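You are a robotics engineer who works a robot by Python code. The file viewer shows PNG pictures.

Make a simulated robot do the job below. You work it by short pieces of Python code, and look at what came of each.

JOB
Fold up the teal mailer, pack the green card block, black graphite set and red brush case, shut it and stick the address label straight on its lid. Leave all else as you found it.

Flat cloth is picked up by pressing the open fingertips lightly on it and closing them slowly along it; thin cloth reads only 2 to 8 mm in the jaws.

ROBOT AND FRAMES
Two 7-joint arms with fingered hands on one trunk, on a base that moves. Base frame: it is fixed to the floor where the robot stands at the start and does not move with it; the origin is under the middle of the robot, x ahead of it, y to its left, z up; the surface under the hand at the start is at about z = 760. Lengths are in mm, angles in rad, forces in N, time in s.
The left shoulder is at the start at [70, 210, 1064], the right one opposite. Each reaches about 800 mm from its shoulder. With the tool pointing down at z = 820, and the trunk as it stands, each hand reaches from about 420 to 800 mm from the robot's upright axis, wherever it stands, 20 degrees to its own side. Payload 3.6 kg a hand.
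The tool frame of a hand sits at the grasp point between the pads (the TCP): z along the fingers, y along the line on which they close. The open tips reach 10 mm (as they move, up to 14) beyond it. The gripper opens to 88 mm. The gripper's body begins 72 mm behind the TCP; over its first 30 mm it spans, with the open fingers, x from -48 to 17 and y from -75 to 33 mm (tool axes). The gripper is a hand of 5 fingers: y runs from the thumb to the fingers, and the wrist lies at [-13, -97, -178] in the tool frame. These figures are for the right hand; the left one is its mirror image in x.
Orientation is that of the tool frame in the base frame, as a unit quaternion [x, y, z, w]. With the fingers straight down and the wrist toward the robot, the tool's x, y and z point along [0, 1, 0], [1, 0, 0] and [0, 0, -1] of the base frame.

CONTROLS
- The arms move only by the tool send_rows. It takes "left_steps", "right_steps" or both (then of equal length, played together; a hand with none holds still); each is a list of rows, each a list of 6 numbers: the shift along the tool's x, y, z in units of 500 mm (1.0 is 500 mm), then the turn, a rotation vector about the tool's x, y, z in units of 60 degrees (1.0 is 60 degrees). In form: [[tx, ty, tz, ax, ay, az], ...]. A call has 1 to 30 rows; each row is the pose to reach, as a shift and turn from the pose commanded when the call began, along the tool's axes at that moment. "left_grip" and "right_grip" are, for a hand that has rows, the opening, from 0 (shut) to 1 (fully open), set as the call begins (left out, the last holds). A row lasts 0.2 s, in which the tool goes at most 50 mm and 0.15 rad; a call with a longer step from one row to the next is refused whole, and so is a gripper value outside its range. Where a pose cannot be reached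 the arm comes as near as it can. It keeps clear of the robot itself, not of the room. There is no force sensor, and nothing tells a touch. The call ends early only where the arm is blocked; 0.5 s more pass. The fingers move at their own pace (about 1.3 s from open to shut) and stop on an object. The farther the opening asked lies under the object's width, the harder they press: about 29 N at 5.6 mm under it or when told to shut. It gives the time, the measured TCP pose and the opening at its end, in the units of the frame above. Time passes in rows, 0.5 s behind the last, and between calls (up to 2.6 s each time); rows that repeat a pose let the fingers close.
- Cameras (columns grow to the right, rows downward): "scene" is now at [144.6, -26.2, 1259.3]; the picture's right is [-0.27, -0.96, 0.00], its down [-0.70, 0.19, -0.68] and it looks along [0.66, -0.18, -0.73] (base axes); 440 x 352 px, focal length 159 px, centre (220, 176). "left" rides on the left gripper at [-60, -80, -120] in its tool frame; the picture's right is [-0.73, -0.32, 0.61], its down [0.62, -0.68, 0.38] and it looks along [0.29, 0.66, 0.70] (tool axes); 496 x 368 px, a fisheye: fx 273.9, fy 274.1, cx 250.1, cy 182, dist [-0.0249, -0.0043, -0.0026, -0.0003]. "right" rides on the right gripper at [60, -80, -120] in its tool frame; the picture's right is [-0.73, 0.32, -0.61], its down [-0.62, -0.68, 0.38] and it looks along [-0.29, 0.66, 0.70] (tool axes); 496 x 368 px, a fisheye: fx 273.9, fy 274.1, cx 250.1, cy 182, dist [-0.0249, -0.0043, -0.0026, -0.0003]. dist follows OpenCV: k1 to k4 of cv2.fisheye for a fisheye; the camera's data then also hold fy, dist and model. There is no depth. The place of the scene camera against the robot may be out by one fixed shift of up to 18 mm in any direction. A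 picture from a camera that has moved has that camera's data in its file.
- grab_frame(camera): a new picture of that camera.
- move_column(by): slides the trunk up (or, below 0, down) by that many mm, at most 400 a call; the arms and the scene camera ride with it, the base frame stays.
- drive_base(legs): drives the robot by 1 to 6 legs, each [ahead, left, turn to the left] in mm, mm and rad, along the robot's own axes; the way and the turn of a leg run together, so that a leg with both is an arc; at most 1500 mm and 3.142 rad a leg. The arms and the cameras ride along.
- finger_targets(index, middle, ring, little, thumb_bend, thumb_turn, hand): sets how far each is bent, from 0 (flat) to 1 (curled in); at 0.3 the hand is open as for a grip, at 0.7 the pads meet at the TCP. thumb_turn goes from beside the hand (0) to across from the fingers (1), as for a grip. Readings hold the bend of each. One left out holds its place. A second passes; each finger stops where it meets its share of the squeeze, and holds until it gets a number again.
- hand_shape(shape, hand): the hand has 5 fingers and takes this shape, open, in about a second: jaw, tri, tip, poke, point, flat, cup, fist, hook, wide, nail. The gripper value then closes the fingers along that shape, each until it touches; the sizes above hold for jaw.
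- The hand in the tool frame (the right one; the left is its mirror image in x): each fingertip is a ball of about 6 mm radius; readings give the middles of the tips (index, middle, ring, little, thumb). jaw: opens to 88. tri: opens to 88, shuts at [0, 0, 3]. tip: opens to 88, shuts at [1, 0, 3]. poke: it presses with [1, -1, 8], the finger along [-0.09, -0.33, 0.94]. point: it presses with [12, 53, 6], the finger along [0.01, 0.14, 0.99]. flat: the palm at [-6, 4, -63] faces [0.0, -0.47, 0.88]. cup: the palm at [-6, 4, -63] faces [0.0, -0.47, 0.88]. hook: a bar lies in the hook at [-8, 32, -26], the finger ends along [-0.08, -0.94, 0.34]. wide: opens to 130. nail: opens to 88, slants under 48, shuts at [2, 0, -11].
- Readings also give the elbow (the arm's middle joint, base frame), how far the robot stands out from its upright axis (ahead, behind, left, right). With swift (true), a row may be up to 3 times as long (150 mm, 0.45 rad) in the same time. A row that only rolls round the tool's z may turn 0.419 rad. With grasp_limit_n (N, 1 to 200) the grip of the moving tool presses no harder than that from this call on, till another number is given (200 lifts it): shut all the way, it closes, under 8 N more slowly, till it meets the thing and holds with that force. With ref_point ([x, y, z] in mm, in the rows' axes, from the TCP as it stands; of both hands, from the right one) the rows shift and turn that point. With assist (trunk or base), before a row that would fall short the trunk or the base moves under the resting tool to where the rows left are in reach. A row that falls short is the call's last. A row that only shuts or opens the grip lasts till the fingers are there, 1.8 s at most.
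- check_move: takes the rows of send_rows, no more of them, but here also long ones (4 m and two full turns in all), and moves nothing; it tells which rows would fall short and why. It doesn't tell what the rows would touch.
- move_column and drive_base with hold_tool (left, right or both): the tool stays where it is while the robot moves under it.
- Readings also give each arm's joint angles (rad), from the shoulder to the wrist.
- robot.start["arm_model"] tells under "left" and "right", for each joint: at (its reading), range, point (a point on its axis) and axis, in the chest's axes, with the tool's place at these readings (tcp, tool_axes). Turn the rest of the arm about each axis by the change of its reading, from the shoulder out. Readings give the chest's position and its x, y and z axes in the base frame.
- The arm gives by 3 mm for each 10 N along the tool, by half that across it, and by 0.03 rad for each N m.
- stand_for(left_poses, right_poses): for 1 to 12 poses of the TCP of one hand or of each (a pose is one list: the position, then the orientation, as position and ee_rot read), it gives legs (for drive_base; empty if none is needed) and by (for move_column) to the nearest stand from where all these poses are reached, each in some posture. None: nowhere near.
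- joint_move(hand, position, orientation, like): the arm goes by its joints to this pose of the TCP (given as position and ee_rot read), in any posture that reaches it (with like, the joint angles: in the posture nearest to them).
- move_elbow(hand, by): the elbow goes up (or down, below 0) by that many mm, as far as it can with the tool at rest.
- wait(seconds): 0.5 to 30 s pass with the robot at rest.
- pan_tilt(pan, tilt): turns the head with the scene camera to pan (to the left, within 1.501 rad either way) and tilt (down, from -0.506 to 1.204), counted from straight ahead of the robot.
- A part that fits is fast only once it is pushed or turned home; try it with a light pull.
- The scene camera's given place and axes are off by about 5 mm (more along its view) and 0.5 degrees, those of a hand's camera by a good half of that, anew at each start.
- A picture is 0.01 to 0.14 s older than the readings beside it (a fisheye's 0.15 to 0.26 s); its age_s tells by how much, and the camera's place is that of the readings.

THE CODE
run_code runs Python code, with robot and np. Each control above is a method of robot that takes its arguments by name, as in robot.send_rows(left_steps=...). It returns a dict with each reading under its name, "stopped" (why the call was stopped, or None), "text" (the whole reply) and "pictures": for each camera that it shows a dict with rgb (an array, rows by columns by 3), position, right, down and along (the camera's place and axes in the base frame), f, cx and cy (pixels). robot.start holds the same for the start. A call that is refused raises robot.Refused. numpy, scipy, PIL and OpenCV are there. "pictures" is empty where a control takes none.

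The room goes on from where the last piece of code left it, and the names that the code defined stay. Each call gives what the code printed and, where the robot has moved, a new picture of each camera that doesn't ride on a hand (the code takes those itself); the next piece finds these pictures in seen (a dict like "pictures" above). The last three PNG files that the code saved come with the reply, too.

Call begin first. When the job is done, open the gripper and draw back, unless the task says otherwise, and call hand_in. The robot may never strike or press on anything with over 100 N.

Request:
begin()

```text
The code runs in /workdir/runs/start0.
time_s: 0.0
left_position: [580.1, 107.0, 1016.4]
left_ee_rot: [0.707, 0.707, -0.001, 0.0]
left_grip_width: 87.6
left_shape: jaw
left_bend: [0.3, 0.3, 0.3, 0.3, 0.3, 0.97]
left_fingertips: [[-4.9, 49.4, 2.3], [9.1, 50.0, 3.8], [22.8, 49.1, -0.1], [36.7, 48.2, -15.4], [0.7, -50.2, 0.9]]
left_joint angles: [1.885, 0.614, -1.576, 1.696, 1.274, -1.412, 1.107]
left_elbow: [323.7, 364.1, 1145.6]
right_position: [470.9, -290.6, 957.4]
right_ee_rot: [0.707, 0.707, 0.0, 0.0]
right_grip_width: 87.8
right_shape: jaw
right_bend: [0.3, 0.3, 0.3, 0.3, 0.3, 0.97]
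right_fingertips: [[4.3, 48.9, 2.1], [-8.8, 49.5, 2.9], [-23.0, 50.4, 0.6], [-35.7, 47.8, -15.8], [-0.2, -49.7, 1.1]]
right_joint angles: [1.358, 1.319, -1.075, 2.203, 1.21, -1.41, 0.859]
right_elbow: [171.0, -500.2, 1055.2]
trunk travel left (down, up): [-600.0, 340.0]
robot x, y, heading: [-0.9, -0.6, 0.0]
stands out: [643.0, 267.0, 426.0, 572.0]
chest position: [3.4, -1.7, 1063.4]
chest axes: [[1.0, 0.0, -0.0027], [0.0, 1.0, 0.0007], [0.0027, -0.0007, 1.0]]
head pan, tilt: [-0.271, 0.817]
at 0 s; pictures: scene
```

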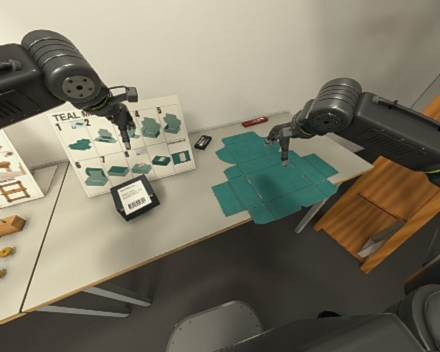

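```python
from PIL import Image
import cv2, json
print(robot.start.keys())
print(json.dumps(robot.start['arm_model'],default=str))
def save(p,name,scale=2):
    im=Image.fromarray(p['rgb']); im=im.resize((int(im.width*scale),int(im.height*scale)),Image.LANCZOS); im.save(name)
for c in ['scene','left','right']:
    r=robot.grab_frame(camera=c)
    p=r['pictures'][c]
    print({k:v for k,v in p.items() if k!='rgb'})
    save(p,c+'.png',3 if c=='scene' else 2)
```

```text
dict_keys(['stopped', 'text', 'time_s', 'left_position', 'left_ee_rot', 'left_grip_width', 'left_shape', 'left_bend', 'left_fingertips', 'left_joint angles', 'left_elbow', 'right_position', 'right_ee_rot', 'right_grip_width', 'right_shape', 'right_bend', 'right_fingertips', 'right_joint angles', 'right_elbow', 'trunk travel left (down, up)', 'robot x, y, heading', 'stands out', 'chest position', 'chest axes', 'head pan, tilt', 'pictures', 'arm_model'])
{"left": {"at": [1.88565, 0.61505, -1.57533, 1.69733, 1.27392, -1.41267, 1.10654], "range": [[-1.15192, 2.96706], [-0.40143, 2.56563], [-2.56563, 2.56563], [0.03491, 2.51327], [-2.86234, 2.86234], [-1.41372, 1.41372], [-3.00197, 3.00197]], "point": [[67.1, 143.1, 0.2], [67.1, 211.1, 0.2], [138.5, 264.2, 23.6], [321.1, 364.4, 83.4], [387.2, 295.8, 104.7], [475.8, 120.9, 133.0], [509.1, 120.9, 89.3]], "axis": [[0.0, -1.0, 0.0007], [-0.3122, 0.0007, 0.95], [-0.7759, -0.5772, -0.2546], [0.3098, 0.003, -0.9508], [-0.4473, 0.8829, -0.143], [-0.7117, -0.4482, -0.5409], [-0.6053, 0.0005, 0.796]], "slides": [false, false, false, false, false, false, false], "tcp": [573.5, 108.2, -44.4], "tool_axes": [[-0.0001, 1.0, -0.0007], [1.0, 0.0001, 0.0043], [0.0043, -0.0007, -1.0]]}, "right": {"at": [1.35874, 1.32017, -1.07512, 2.20226, 1.20882, -1.4104, 0.8587], "range": [[-1.15192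, 2.96706], [-0.40143, 2.56563], [-2.56563, 2.56563], [0.03491, 2.51327], [-2.86234, 2.86234], [-1.41372, 1.41372], [-3.00197, 3.00197]], "point": [[67.1, -141.6, 0.4], [67.1, -209.5, 0.5], [89.4, -298.7, -4.2], [168.7, -500.4, -6.7], [247.2, -449.6, 21.5], [367.9, -301.5, 73.4], [401.2, -301.5, 29.7]], "axis": [[0.0, -1.0, 0.0007], [-0.2079, -0.0007, -0.9782], [0.2426, -0.9688, -0.0508], [-0.2679, -0.1172, 0.9563], [0.6095, 0.7481, 0.2624], [0.603, -0.6523, 0.4591], [0.6054, -0.0005, -0.7959]], "slides": [false, false, false, false, false, false, false], "tcp": [465.6, -289.0, -103.9], "tool_axes": [[-0.0008, 1.0, -0.0013], [1.0, 0.0008, 0.0046], [0.0046, -0.0013, -1.0]]}}
{'position': array([ 144.6,  -26.2, 1259.3]), 'right': array([-0.2668, -0.9638,  0.    ]), 'down': array([-0.7041,  0.1949, -0.6828]), 'along': array([ 0.658 , -0.1822, -0.7306]), 'f': 159.1, 'cx': 220.0, 'cy': 176.0, 'age_s': 0.026}
{'position': array([ 500.5,   46.8, 1138.1]), 'right': array([-0.3231, -0.725 , -0.6083]), 'down': array([-0.6811,  0.6244, -0.3824]), 'along': array([ 0.657 ,  0.2907, -0.6955]), 'f': 273.9, 'cx': 250.1, 'cy': 182.0, 'fy': 274.1, 'dist': array([-0.0249, -0.0043, -0.0026, -0.0003]), 'model': 'fisheye', 'age_s': 0.222}
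{'position': array([ 392.7, -232.1, 1078.7]), 'right': array([ 0.3237, -0.7259,  0.6068]), 'down': array([-0.6828, -0.6232, -0.3814]), 'along': array([ 0.655 , -0.2908, -0.6974]), 'f': 273.9, 'cx': 250.1, 'cy': 182.0, 'fy': 274.1, 'dist': array([-0.0249, -0.0043, -0.0026, -0.0003]), 'model': 'fisheye', 'age_s': 0.182}
at 0 s; pictures: scene.png, left.png, right.png
```

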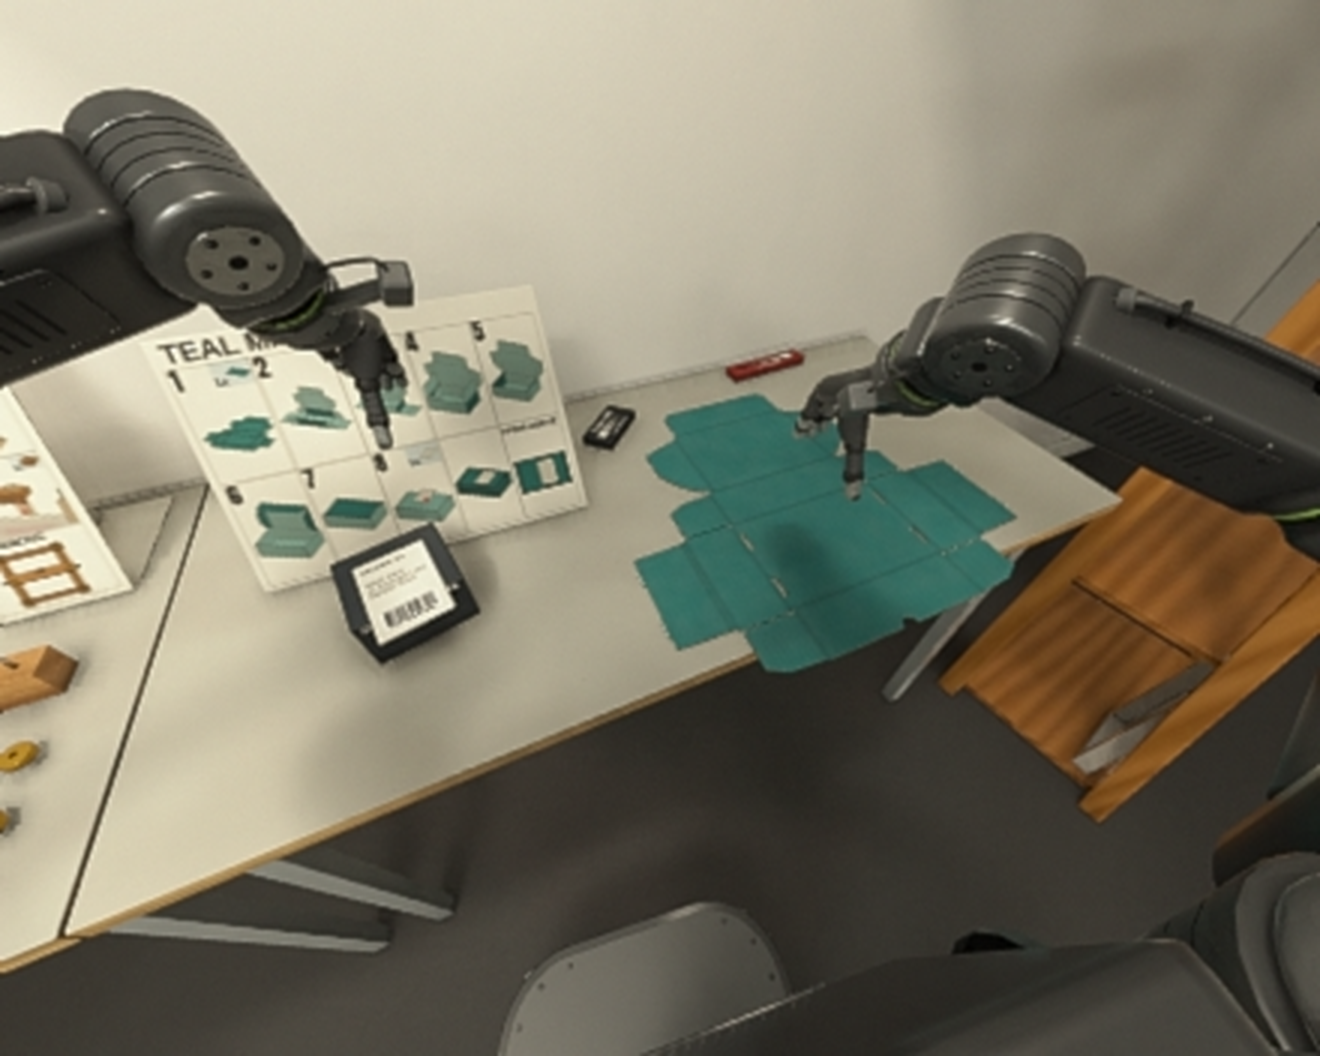

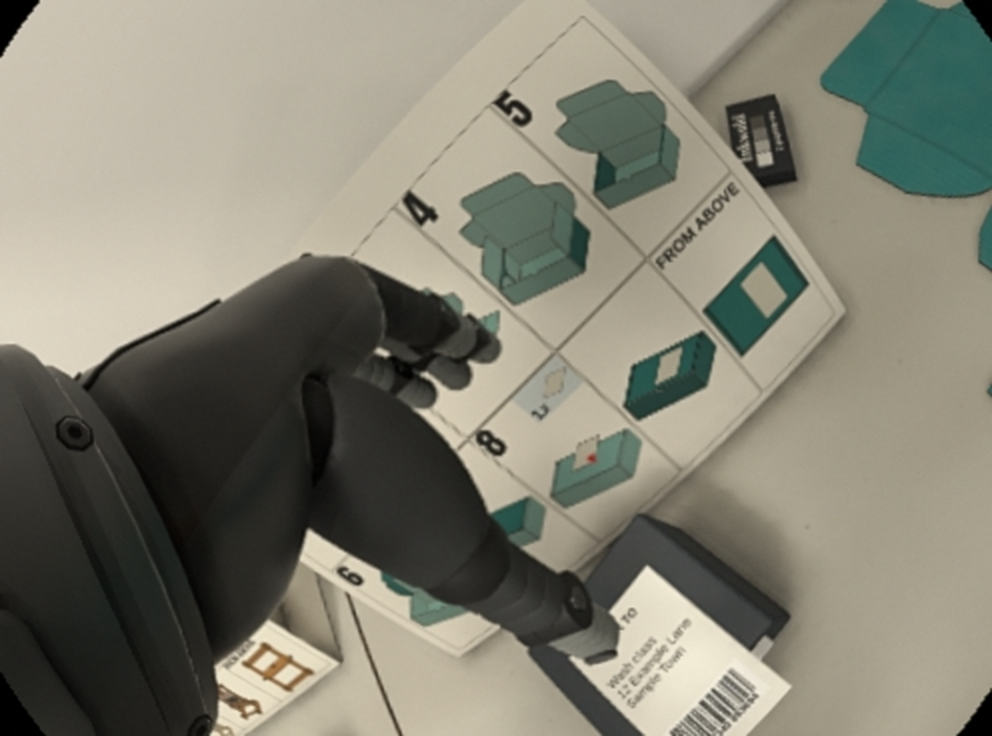

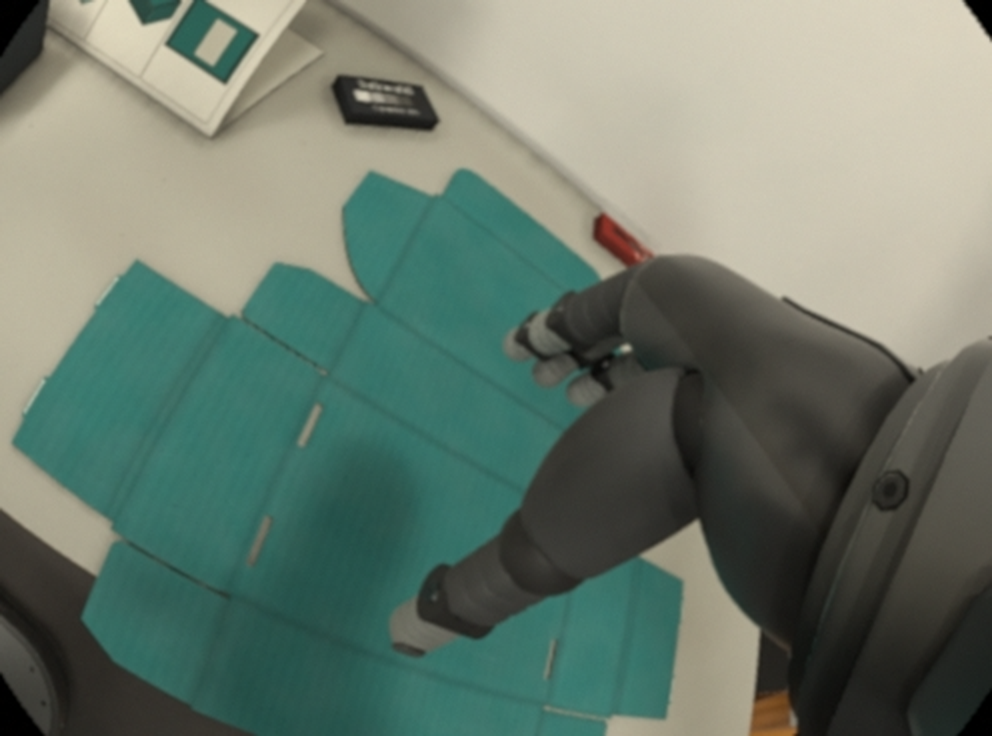

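```python
lib = r'''
import numpy as np, cv2
from PIL import Image, ImageDraw
from scipy.spatial.transform import Rotation as Rot, Slerp
np.set_printoptions(precision=2, suppress=True, linewidth=160)
A=np.array
def unit(v):
    v=np.array(v,float); return v/np.linalg.norm(v)
def save(p,name,scale=2,crop=None):
    im=Image.fromarray(p['rgb'] if isinstance(p,dict) else p)
    if crop: im=im.crop(crop)
    im=im.resize((int(im.width*scale),int(im.height*scale)),Image.LANCZOS); im.save(name)
def camR(p): return np.stack([p['right'],p['down'],p['along']],1).astype(float)
def ray(p,u,v):
    if p.get('model')=='fisheye':
        x=(u-p['cx'])/p['f']; y=(v-p['cy'])/p['fy']; td=np.hypot(x,y); k=p['dist']; t=td
        for _ in range(20):
            t=td/(1+k[0]*t**2+k[1]*t**4+k[2]*t**6+k[3]*t**8)
        s=np.sin(t)/max(td,1e-9); d=A([x*s,y*s,np.cos(t)])
    else:
        d=unit([(u-p['cx'])/p['f'],(v-p['cy'])/p['f'],1])
    return camR(p)@d
def onz(p,u,v,z=760):
    d=ray(p,u,v); o=A(p['position']); return o+d*(z-o[2])/d[2]
def onplane(p,u,v,p0,n):
    d=ray(p,u,v); o=A(p['position']); n=A(n,float); return o+d*((A(p0)-o)@n)/(d@n)
def proj(p,P):
    P=np.asarray(P,float); c=(P-A(p['position']))@camR(p)
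    if p.get('model')=='fisheye':
        r=np.hypot(c[...,0],c[...,1]); t=np.arctan2(r,c[...,2]); k=p['dist']
        td=t*(1+k[0]*t**2+k[1]*t**4+k[2]*t**6+k[3]*t**8); s=td/np.maximum(r,1e-9)
        s=np.where(t>1.45,1e4,s)
        return np.stack([p['cx']+p['f']*c[...,0]*s,p['cy']+p['fy']*c[...,1]*s],-1)
    z=np.maximum(c[...,2],1e-3)
    return np.stack([p['cx']+p['f']*c[...,0]/z,p['cy']+p['f']*c[...,1]/z],-1)
def tri(*obs):
    M=np.zeros((3,3)); b=np.zeros(3); L=[]
    for p,u,v in obs:
        d=ray(p,u,v); o=A(p['position']); Q=np.eye(3)-np.outer(d,d); M+=Q; b+=Q@o; L.append((Q,o))
    X=np.linalg.solve(M,b); return X,[round(float(np.linalg.norm(Q@(X-o))),1) for Q,o in L]
def ortho(p,x0,x1,y0,y1,z=760,s=2,name=None,grid=50):
    # top view, x up, y left
    xs=x1-np.arange(int((x1-x0)*s))/s; ys=y1-np.arange(int((y1-y0)*s))/s
    X,Y=np.meshgrid(xs,ys,indexing='ij'); P=np.stack([X,Y,np.full_like(X,z)],-1)
    uv=proj(p,P).astype(np.float32)
    im=cv2.remap(p['rgb'],uv[...,0],uv[...,1],cv2.INTER_CUBIC)
    if grid:
        for x in range(int(np.ceil(x0/grid))*grid,int(x1)+1,grid):
            r=int((x1-x)*s)
            cv2.putText(im,str(x),(2,r-2),0,0.4,(255,0,0),1)
            for y in range(int(np.ceil(y0/grid))*grid,int(y1)+1,grid):
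                c=int((y1-y)*s); cv2.drawMarker(im,(c,r),(255,0,0),cv2.MARKER_CROSS,7,1)
        for y in range(int(np.ceil(y0/grid))*grid,int(y1)+1,grid):
            c=int((y1-y)*s); cv2.putText(im,str(y),(c+2,12),0,0.4,(255,0,0),1)
    if name: Image.fromarray(im).save(name)
    return im
def rect(p,target=None,f=500,w=1000,h=760,name=None,up=(0,0,1)):
    # upright pinhole view from the camera place
    o=A(p['position']); a=unit(A(target)-o) if target is not None else A(p['along'])
    r=unit(np.cross(a,up)); d=np.cross(a,r)
    U,V=np.meshgrid(np.arange(w)-w/2,np.arange(h)-h/2)
    P=o+100*(a+U[...,None]/f*r+V[...,None]/f*d)
    uv=proj(p,P).astype(np.float32)
    im=cv2.remap(p['rgb'],uv[...,0],uv[...,1],cv2.INTER_CUBIC)
    if name: Image.fromarray(im).save(name)
    return dict(rgb=im,position=o,right=r,down=d,along=a,f=f,cx=w/2,cy=h/2)
'''
open('/workdir/runs/start0/lib.py','w').write(lib); exec(lib)
S0=robot.grab_frame(camera='scene')['pictures']['scene']
R0=robot.grab_frame(camera='right')['pictures']['right']
L0=robot.grab_frame(camera='left')['pictures']['left']
ortho(S0,250,950,-800,450,s=1,name='a.png')
ortho(R0,280,900,-700,50,s=1.5,name='b.png')
rect(L0,name='c.png',f=450);
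```

```text
at 0 s; pictures: a.png, b.png, c.png
```

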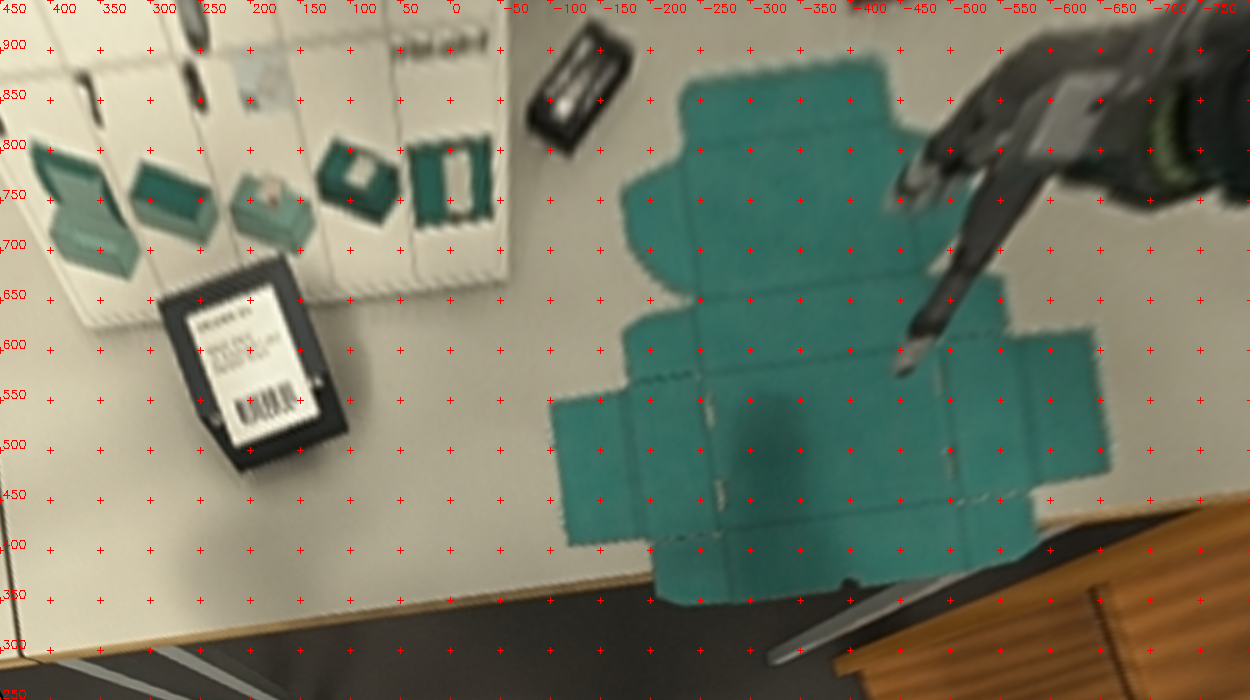

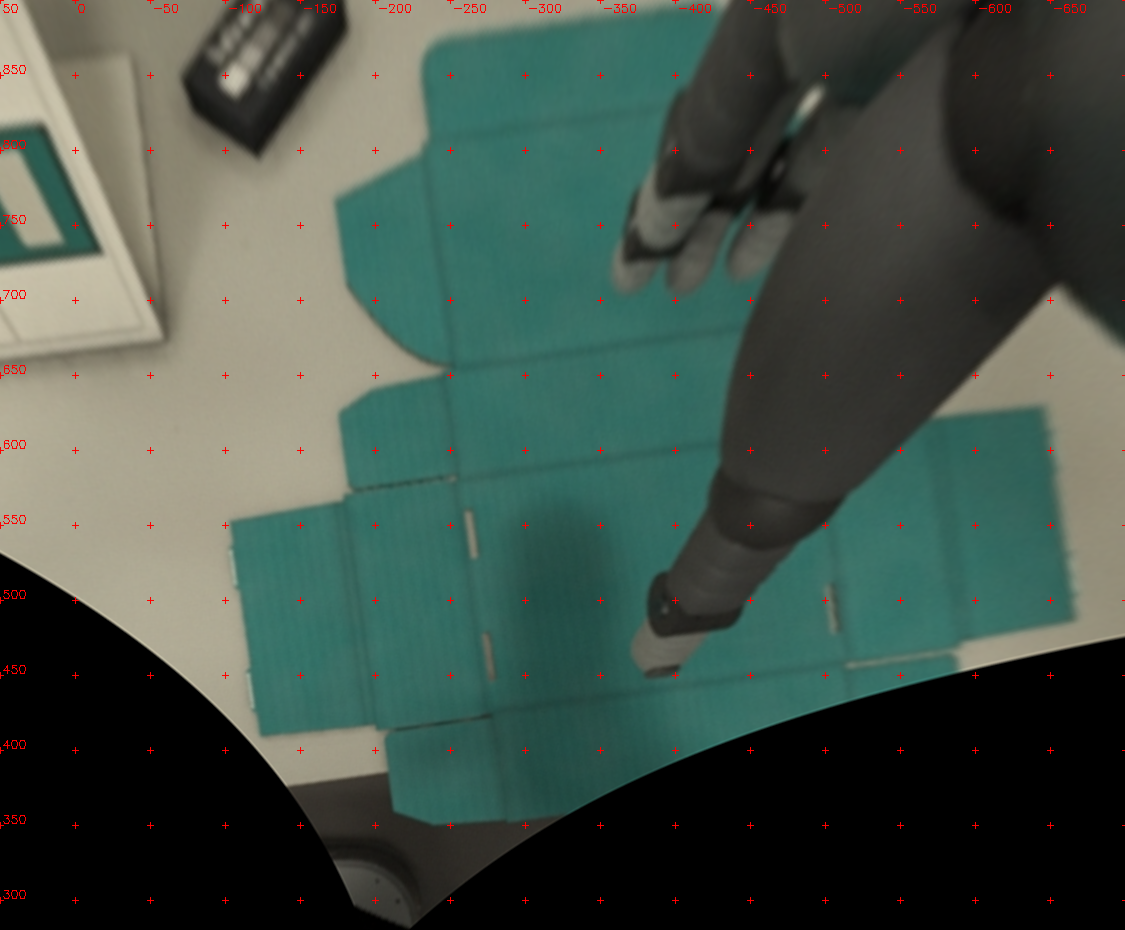

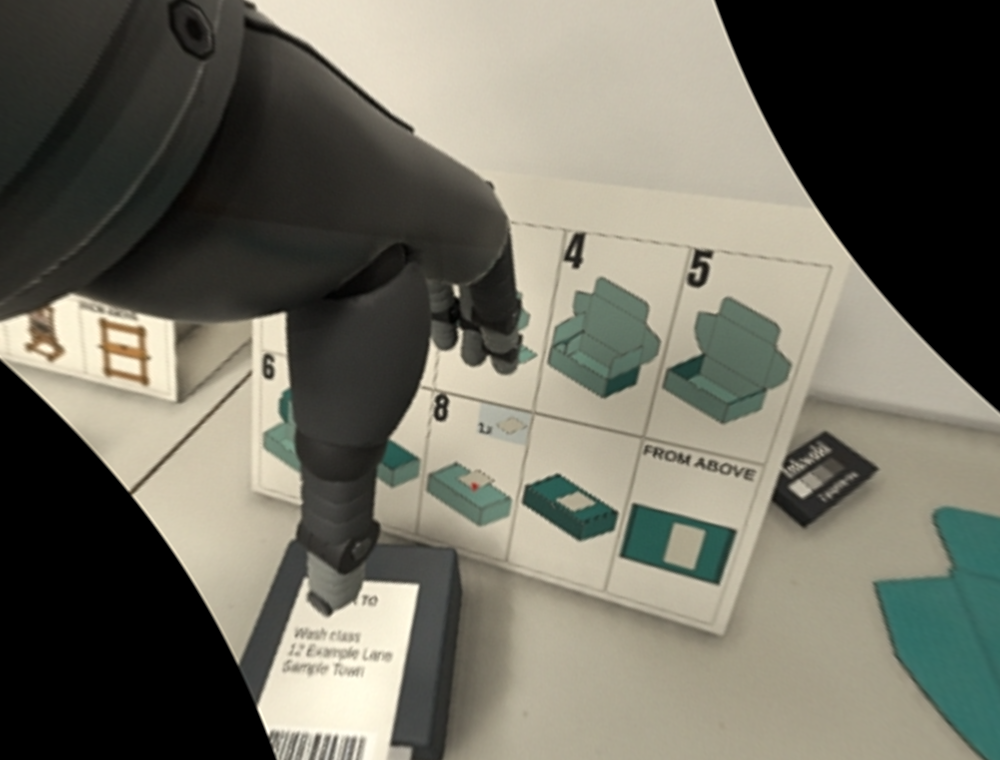

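```python
lib2 = r'''
ST={}; CMD={}
def upd(r):
    ST.update({k:v for k,v in r.items() if k not in('pictures',)}); return r
def meas(h): return A(ST[h+'_position'],float), Rot.from_quat(ST[h+'_ee_rot']).as_matrix()
def sync(h=None):
    for k in ([h] if h else ['left','right']): CMD[k]=meas(k)
def grab(c):
    r=robot.grab_frame(camera=c); upd(r); return r['pictures'][c]
RD=A([[0,1,0],[1,0,0],[0,0,-1]],float)
def rx(d): return Rot.from_euler('x',d,degrees=True).as_matrix()
def ry(d): return Rot.from_euler('y',d,degrees=True).as_matrix()
def rz(d): return Rot.from_euler('z',d,degrees=True).as_matrix()
def rv(ax,d): return Rot.from_rotvec(unit(ax)*np.radians(d)).as_matrix()
def quat(R): return Rot.from_matrix(R).as_quat().tolist()
def ang(R1,R2): return np.linalg.norm(Rot.from_matrix(R1.T@R2).as_rotvec())
def interp(a,b,t):
    w=Rot.from_matrix(a[1].T@b[1]).as_rotvec()
    return (a[0]+(b[0]-a[0])*t, a[1]@Rot.from_rotvec(w*t).as_matrix())
def nsteps(a,b,mm,rad): return max(1,int(np.ceil(max(np.linalg.norm(b[0]-a[0])/mm, ang(a[1],b[1])/rad)-1e-9)))
def torow(c,p):
    return np.concatenate([c[1].T@(p[0]-c[0])/500, Rot.from_matrix(c[1].T@p[1]).as_rotvec()/(np.pi/3)]).round(6).tolist()
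def dense(paths,mm=30,rad=0.12):
    hs=list(paths); n=max(len(paths[h]) for h in hs); out={h:[] for h in hs}; cur={h:CMD[h] for h in hs}
    for i in range(n):
        nx={}
        for h in hs:
            w=paths[h][min(i,len(paths[h])-1)]
            nx[h]=(cur[h][0] if w[0] is None else A(w[0],float), cur[h][1] if w[1] is None else w[1])
        k=max(nsteps(cur[h],nx[h],mm,rad) for h in hs)
        for h in hs:
            out[h]+=[interp(cur[h],nx[h],(j+1)/k) for j in range(k)]; cur[h]=nx[h]
    return out
def status(hs=('left','right')):
    for h in hs:
        p,R=meas(h); print(h,'p',p,'err',p-CMD[h][0],'rot err %.3f'%ang(R,CMD[h][1]),'w',ST[h+'_grip_width'],'q',ST[h+'_joint angles'])
def move(left=None,right=None,mm=30,rad=0.12,lg=None,rg=None,quiet=False,**kw):
    paths={h:(p if isinstance(p,list) else [p]) for h,p in (('left',left),('right',right)) if p is not None}
    D=dense(paths,mm,rad); n=len(next(iter(D.values()))); ok=True
    for i in range(0,n,30):
        args=dict(kw)
        for h in D: args[h+'_steps']=[torow(CMD[h],p) for p in D[h][i:i+30]]
        if i==0:
            if lg is not None: args['left_grip']=lg
            if rg is not None: args['right_grip']=rg
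        r=upd(robot.send_rows(**args))
        for h in D: CMD[h]=D[h][min(i+30,n)-1]
        if r['stopped']:
            print('STOPPED:',r['stopped']); status(D.keys())
            for h in D: sync(h)
            ok=False; break
    if not quiet and ok: status(D.keys())
    return ok
def check(left=None,right=None,mm=100,rad=0.4):
    paths={h:(p if isinstance(p,list) else [p]) for h,p in (('left',left),('right',right)) if p is not None}
    D=dense(paths,mm,rad); args={h+'_steps':[torow(CMD[h],p) for p in D[h][:30]] for h in D}
    r=robot.check_move(**args); print(r['text']); return r
def jmove(h,p,R,like=None):
    kw=dict(like=list(map(float,like))) if like is not None else {}
    r=upd(robot.joint_move(hand=h,position=list(map(float,p)),orientation=quat(R),**kw)); CMD[h]=(A(p,float),R)
    if r['stopped']: print('STOPPED',r['stopped']); status([h]); sync(h); return False
    status([h]); return True
def shape(h,s):
    r=upd(robot.hand_shape(shape=s,hand=h)); print(h,s,r[h+'_bend'],r[h+'_fingertips'])
def fingers(h,**k):
    r=upd(robot.finger_targets(hand=h,**k)); print(h,r[h+'_bend'],r[h+'_fingertips'])
def tips(h):
    p,R=meas(h); return p+A(ST[h+'_fingertips'])@R.T
'''
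open('/workdir/runs/start0/lib2.py','w').write(lib2); exec(lib2)
grab('scene'); sync()
CMD['left']=(CMD['left'][0],RD); CMD['right']=(CMD['right'][0],RD)
check(left=([500,260,1016],RD))
move(left=([500,260,1016],RD))
L1=grab('left'); save(L1,'a.png'); rect(L1,name='b.png',f=600,target=[750,120,860]);
```

```text
Traceback (most recent call last):
  File "code3", line 72, in <module>
    grab('scene'); sync()
                   ~~~~^^
KeyError: 'left_position'
at 0 s; pictures: none, as the robot has not moved
```

```python
upd(robot.start); sync()
CMD['left']=(CMD['left'][0],RD); CMD['right']=(CMD['right'][0],RD)
check(left=([500,260,1016],RD))
move(left=([500,260,1016],RD))
L1=grab('left'); save(L1,'a.png'); rect(L1,name='b.png',f=600,target=[750,120,860]);
print(ST['text'])
```

```text
every row is in reach
left fingertips at the last pose, as now bent (base frame): [[547.0, 255.0, 1015.0], [548.0, 269.0, 1014.0], [548.0, 283.0, 1017.0], [546.0, 296.0, 1033.0], [448.0, 260.0, 1016.0]]
left p [ 498.7  261.  1017.8] err [-1.3  1.   1.8] rot err 0.002 w 87.6 q [2.265, 1.143, -1.941, 2.053, 1.435, -1.274, 0.927]
taken
at 3 s; pictures: scene, a.png, b.png
```

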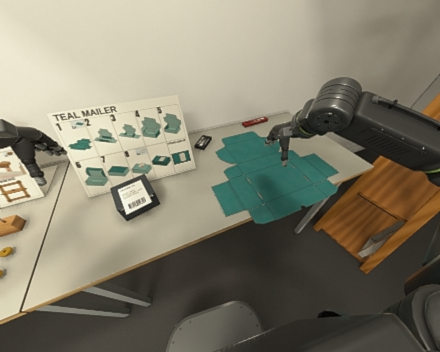

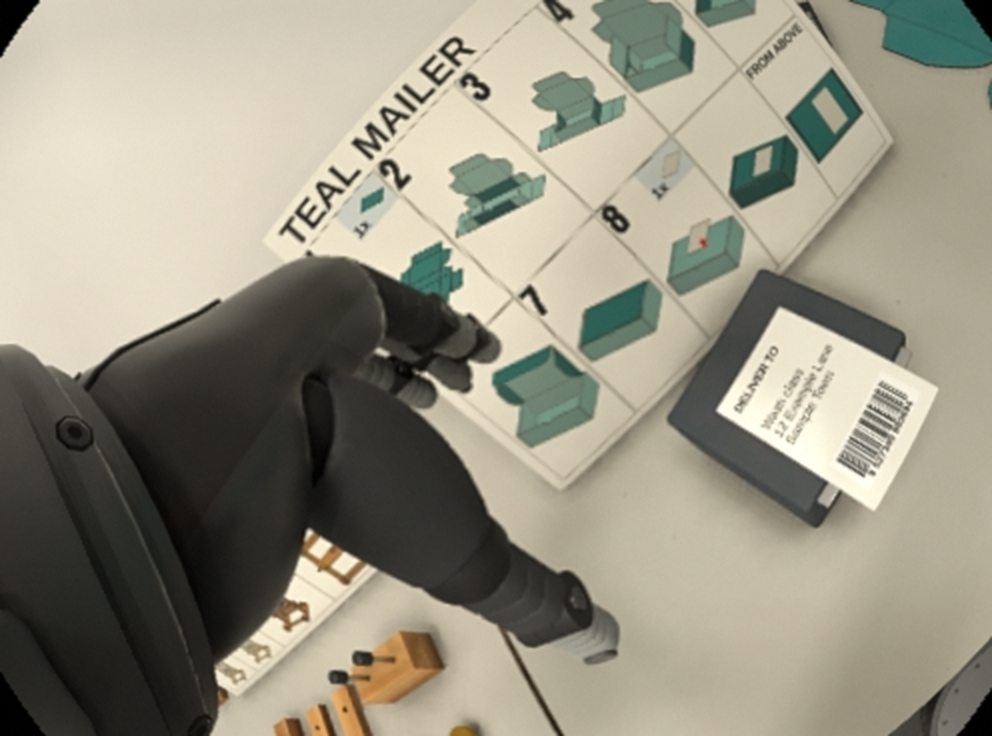

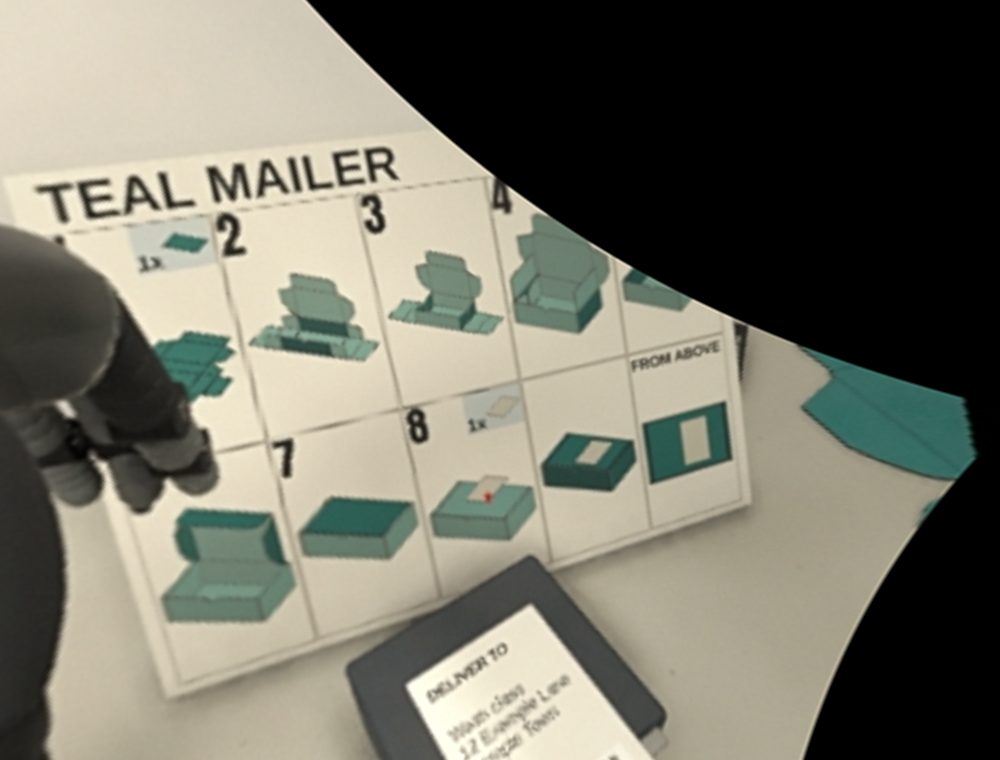

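```python
S1=seen['scene']
print('TL',tri((S1,46.5,112),(L1,263/2,241/2)))
print('BL',tri((S1,88.3,197.3),(L1,563/2,490/2),(L0,460/2,656/2)))
print('BR',tri((S1,196,169),(L1,892/2,143/2),(L0,846/2,312/2),(R0,213/2,135/2)))
print('label corners')
print(tri((L1,780/2,307/2),(L0,648/2,565/2)), tri((L1,938/2,388/2),(L0,791/2,687/2)))
print('table corner of blank', tri((R0,371/2,171/2),(L0,856/2,164/2)))
save(L1,'a.png',5,crop=(180,0,400,130))
save(L0,'b.png',5,crop=(210,30,360,170))
save(L1,'c.png',5,crop=(230,90,400,240))
```

```text
TL (array([ 769.26,  374.59, 1026.25]), [1.8, 1.8])
BL (array([618.76, 358.07, 762.51]), [3.6, 2.8, 1.1])
BR (array([668.86, -61.12, 761.47]), [5.3, 1.3, 1.0, 5.6])
label corners
(array([586.24, 142.86, 835.44]), [0.7, 0.7]) (array([479.06, 103.55, 836.33]), [0.5, 0.5])
table corner of blank (array([ 763.04, -174.55,  761.5 ]), [1.7, 1.7])
at 3 s; pictures: a.png, b.png, c.png
```

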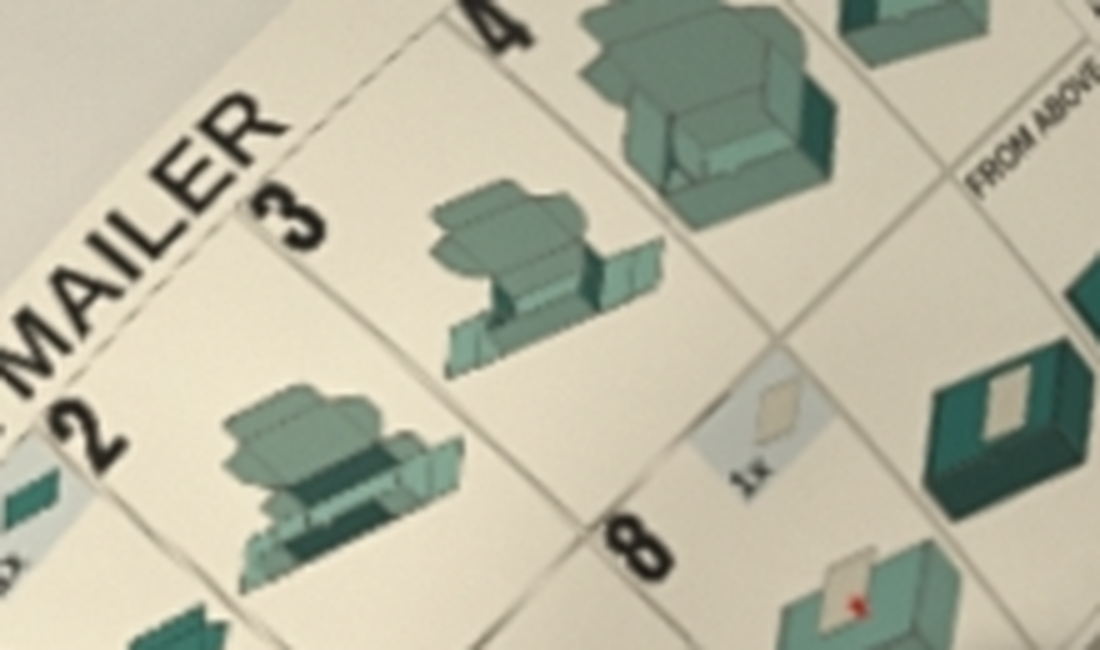

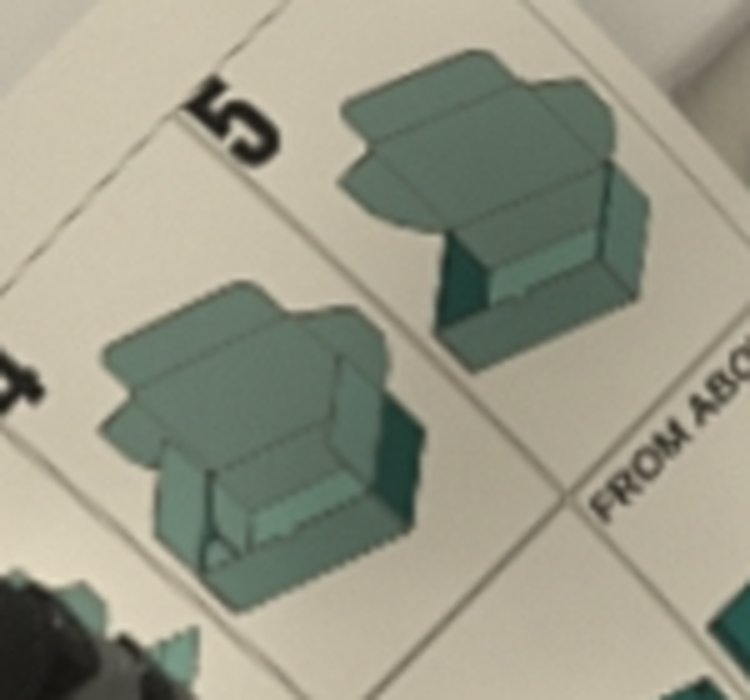

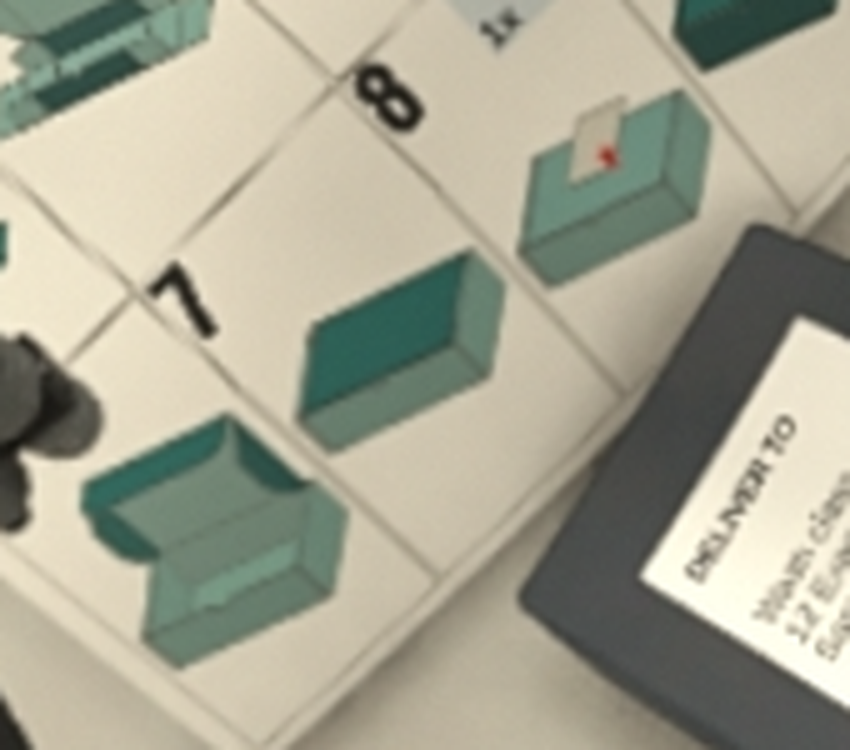

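```python
move(right=([470,-290,1060],RD))
R1=grab('right')
ims=[]
for pan,tilt in [(-0.7,0.7),(-1.4,1.0),(0.9,0.9),(-0.3,1.2)]:
    r=upd(robot.pan_tilt(pan=pan,tilt=tilt)); p=grab('scene'); ims.append(p)
SV=ims
im=np.vstack([np.hstack([ims[0]['rgb'],ims[1]['rgb']]),np.hstack([ims[2]['rgb'],ims[3]['rgb']])])
save(im,'a.png',2); save(R1,'b.png')
upd(robot.pan_tilt(pan=-0.5,tilt=0.75));
```

```text
right p [ 469.3 -290.  1060.3] err [-0.7  0.   0.3] rot err 0.000 w 87.6 q [2.307, 1.243, -1.812, 2.058, 1.524, -1.419, 0.813]
at 13 s; pictures: scene, a.png, b.png
```

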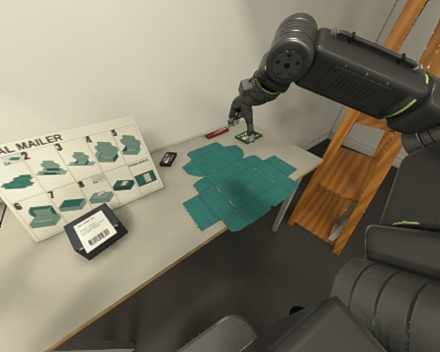

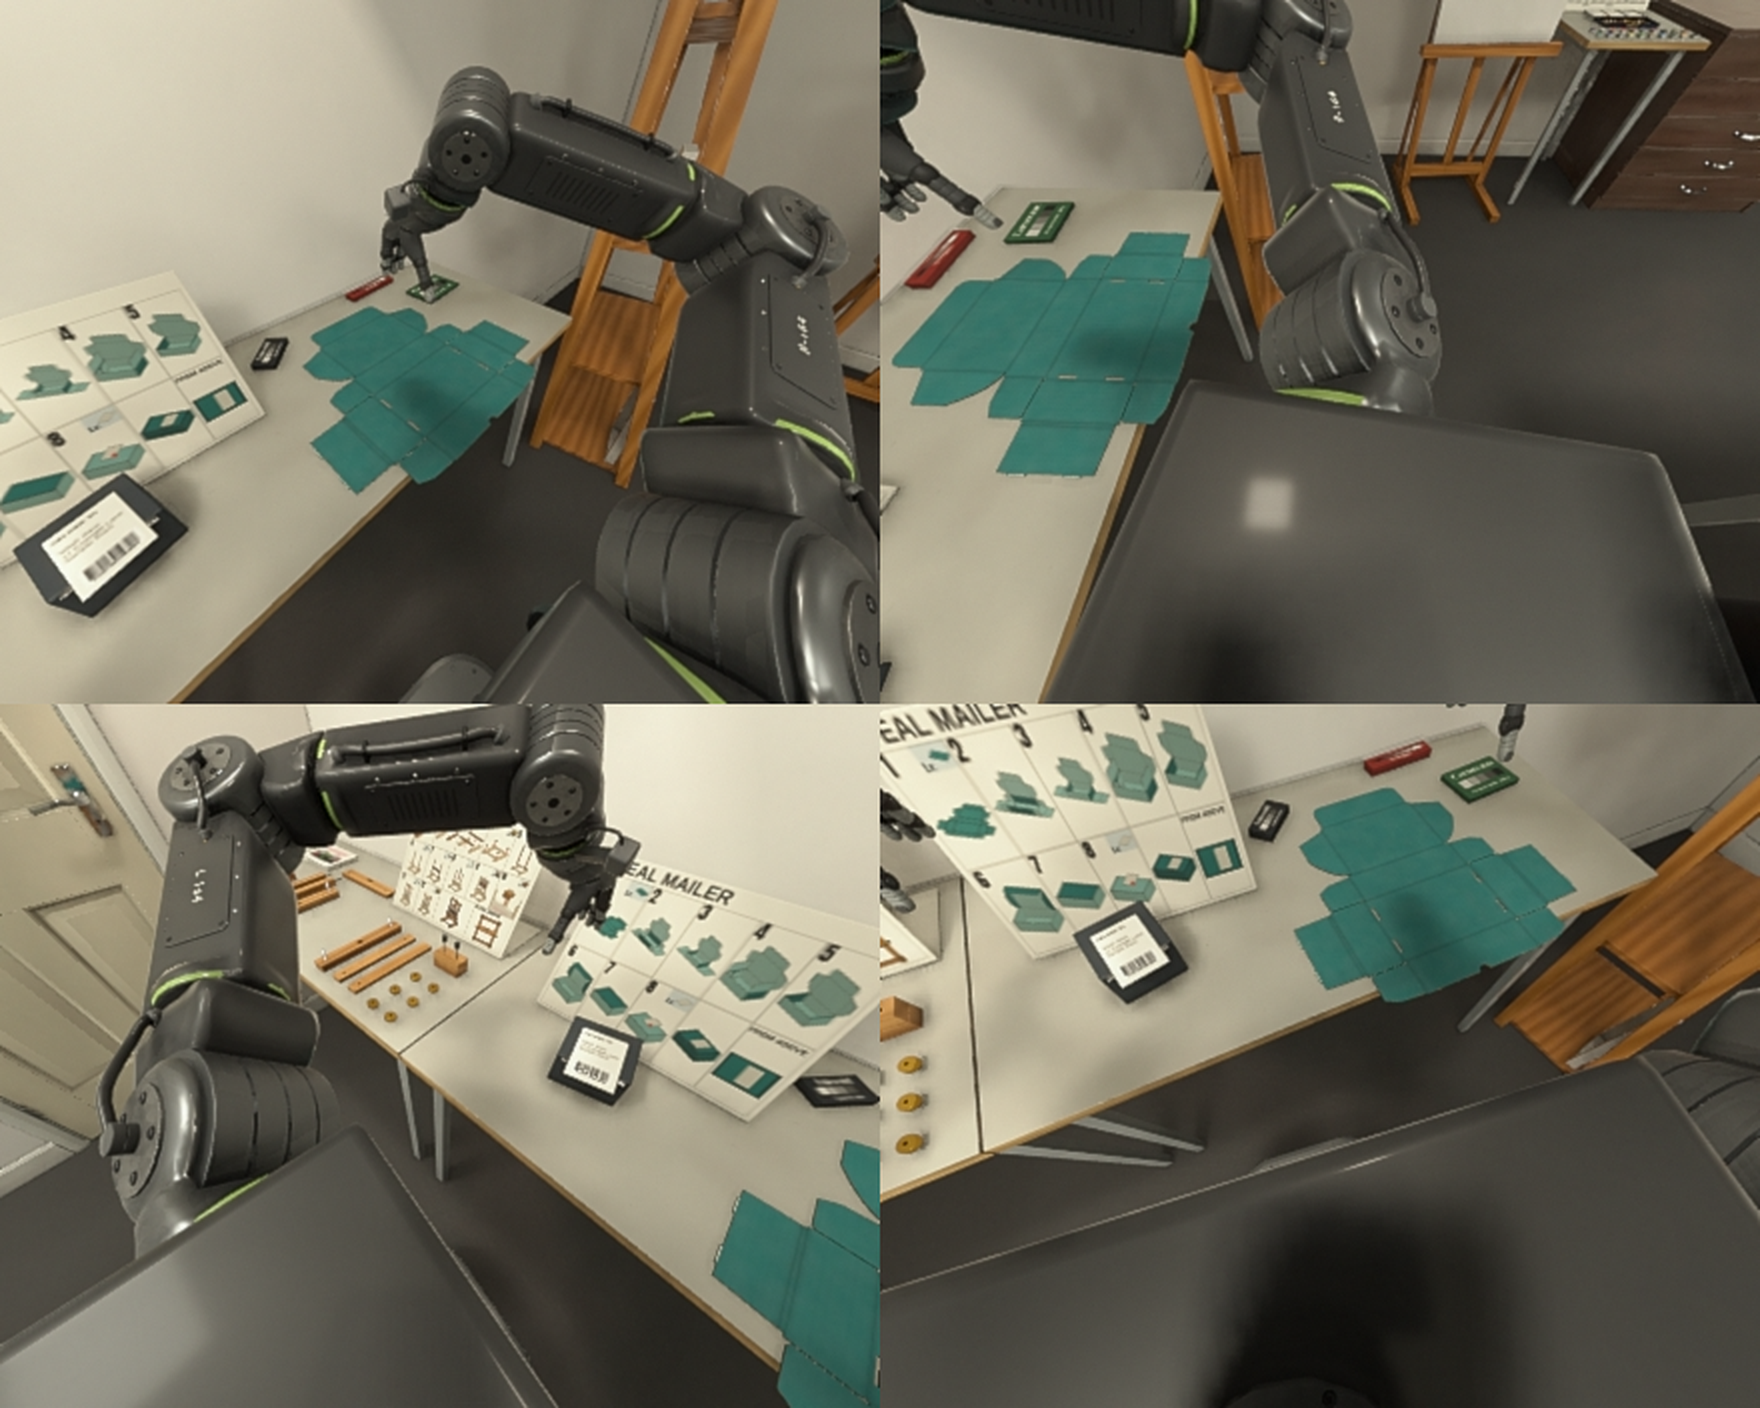

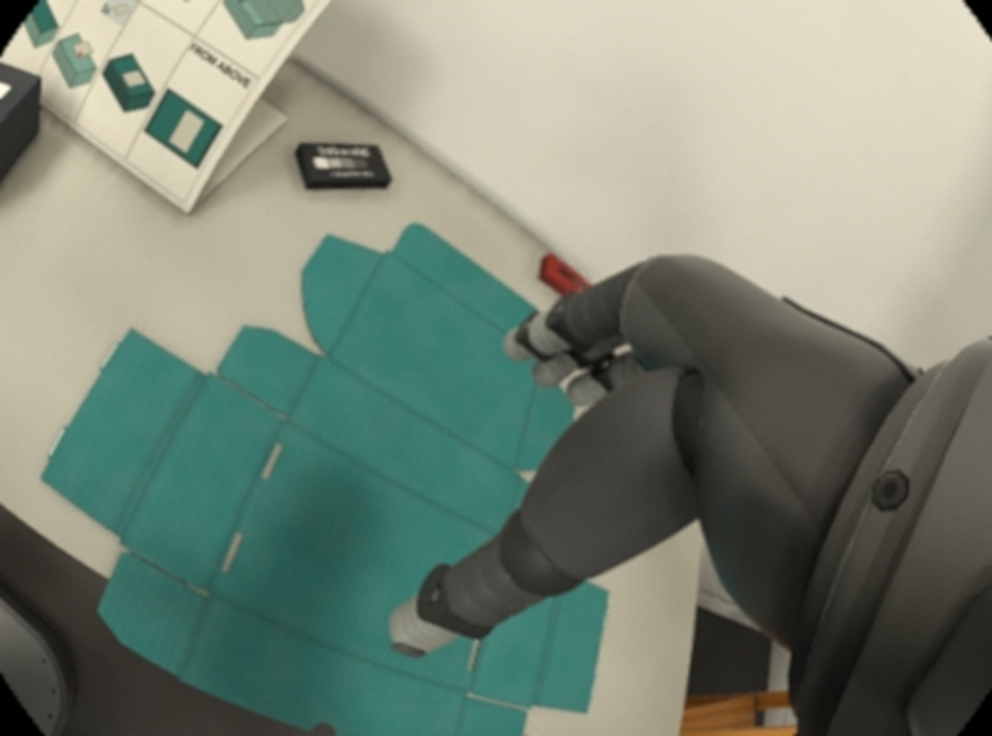

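```python
print(onz(S0,941/3,685/3,0),onz(S0,1100/3,822/3,0),'leg',onz(S0,890/3,700/3,0))
print(onz(SV[0],531/2,442/2,0),onz(SV[0],622/2,486/2,0))
ortho(SV[1],300,1100,-900,-50,s=1.2,name='a.png')
ortho(SV[0],-600,1200,-2000,200,z=0,s=0.5,name='b.png',grid=200)
ortho(SV[1],-900,1200,-2500,200,z=0,s=0.4,name='c.png',grid=200)
print(ST['stands out'],ST['chest position'])
```

```text
[ 499.67 -929.95    0.  ] [  120.92 -1066.11     0.  ] leg [ 500.1  -769.41    0.  ]
[ 514. -941.    0.] [  140.34 -1058.18     0.  ]
[562.0, 267.0, 549.0, 561.0] [1.6, -1.0, 1063.3]
at 13 s; pictures: a.png, b.png, c.png
```

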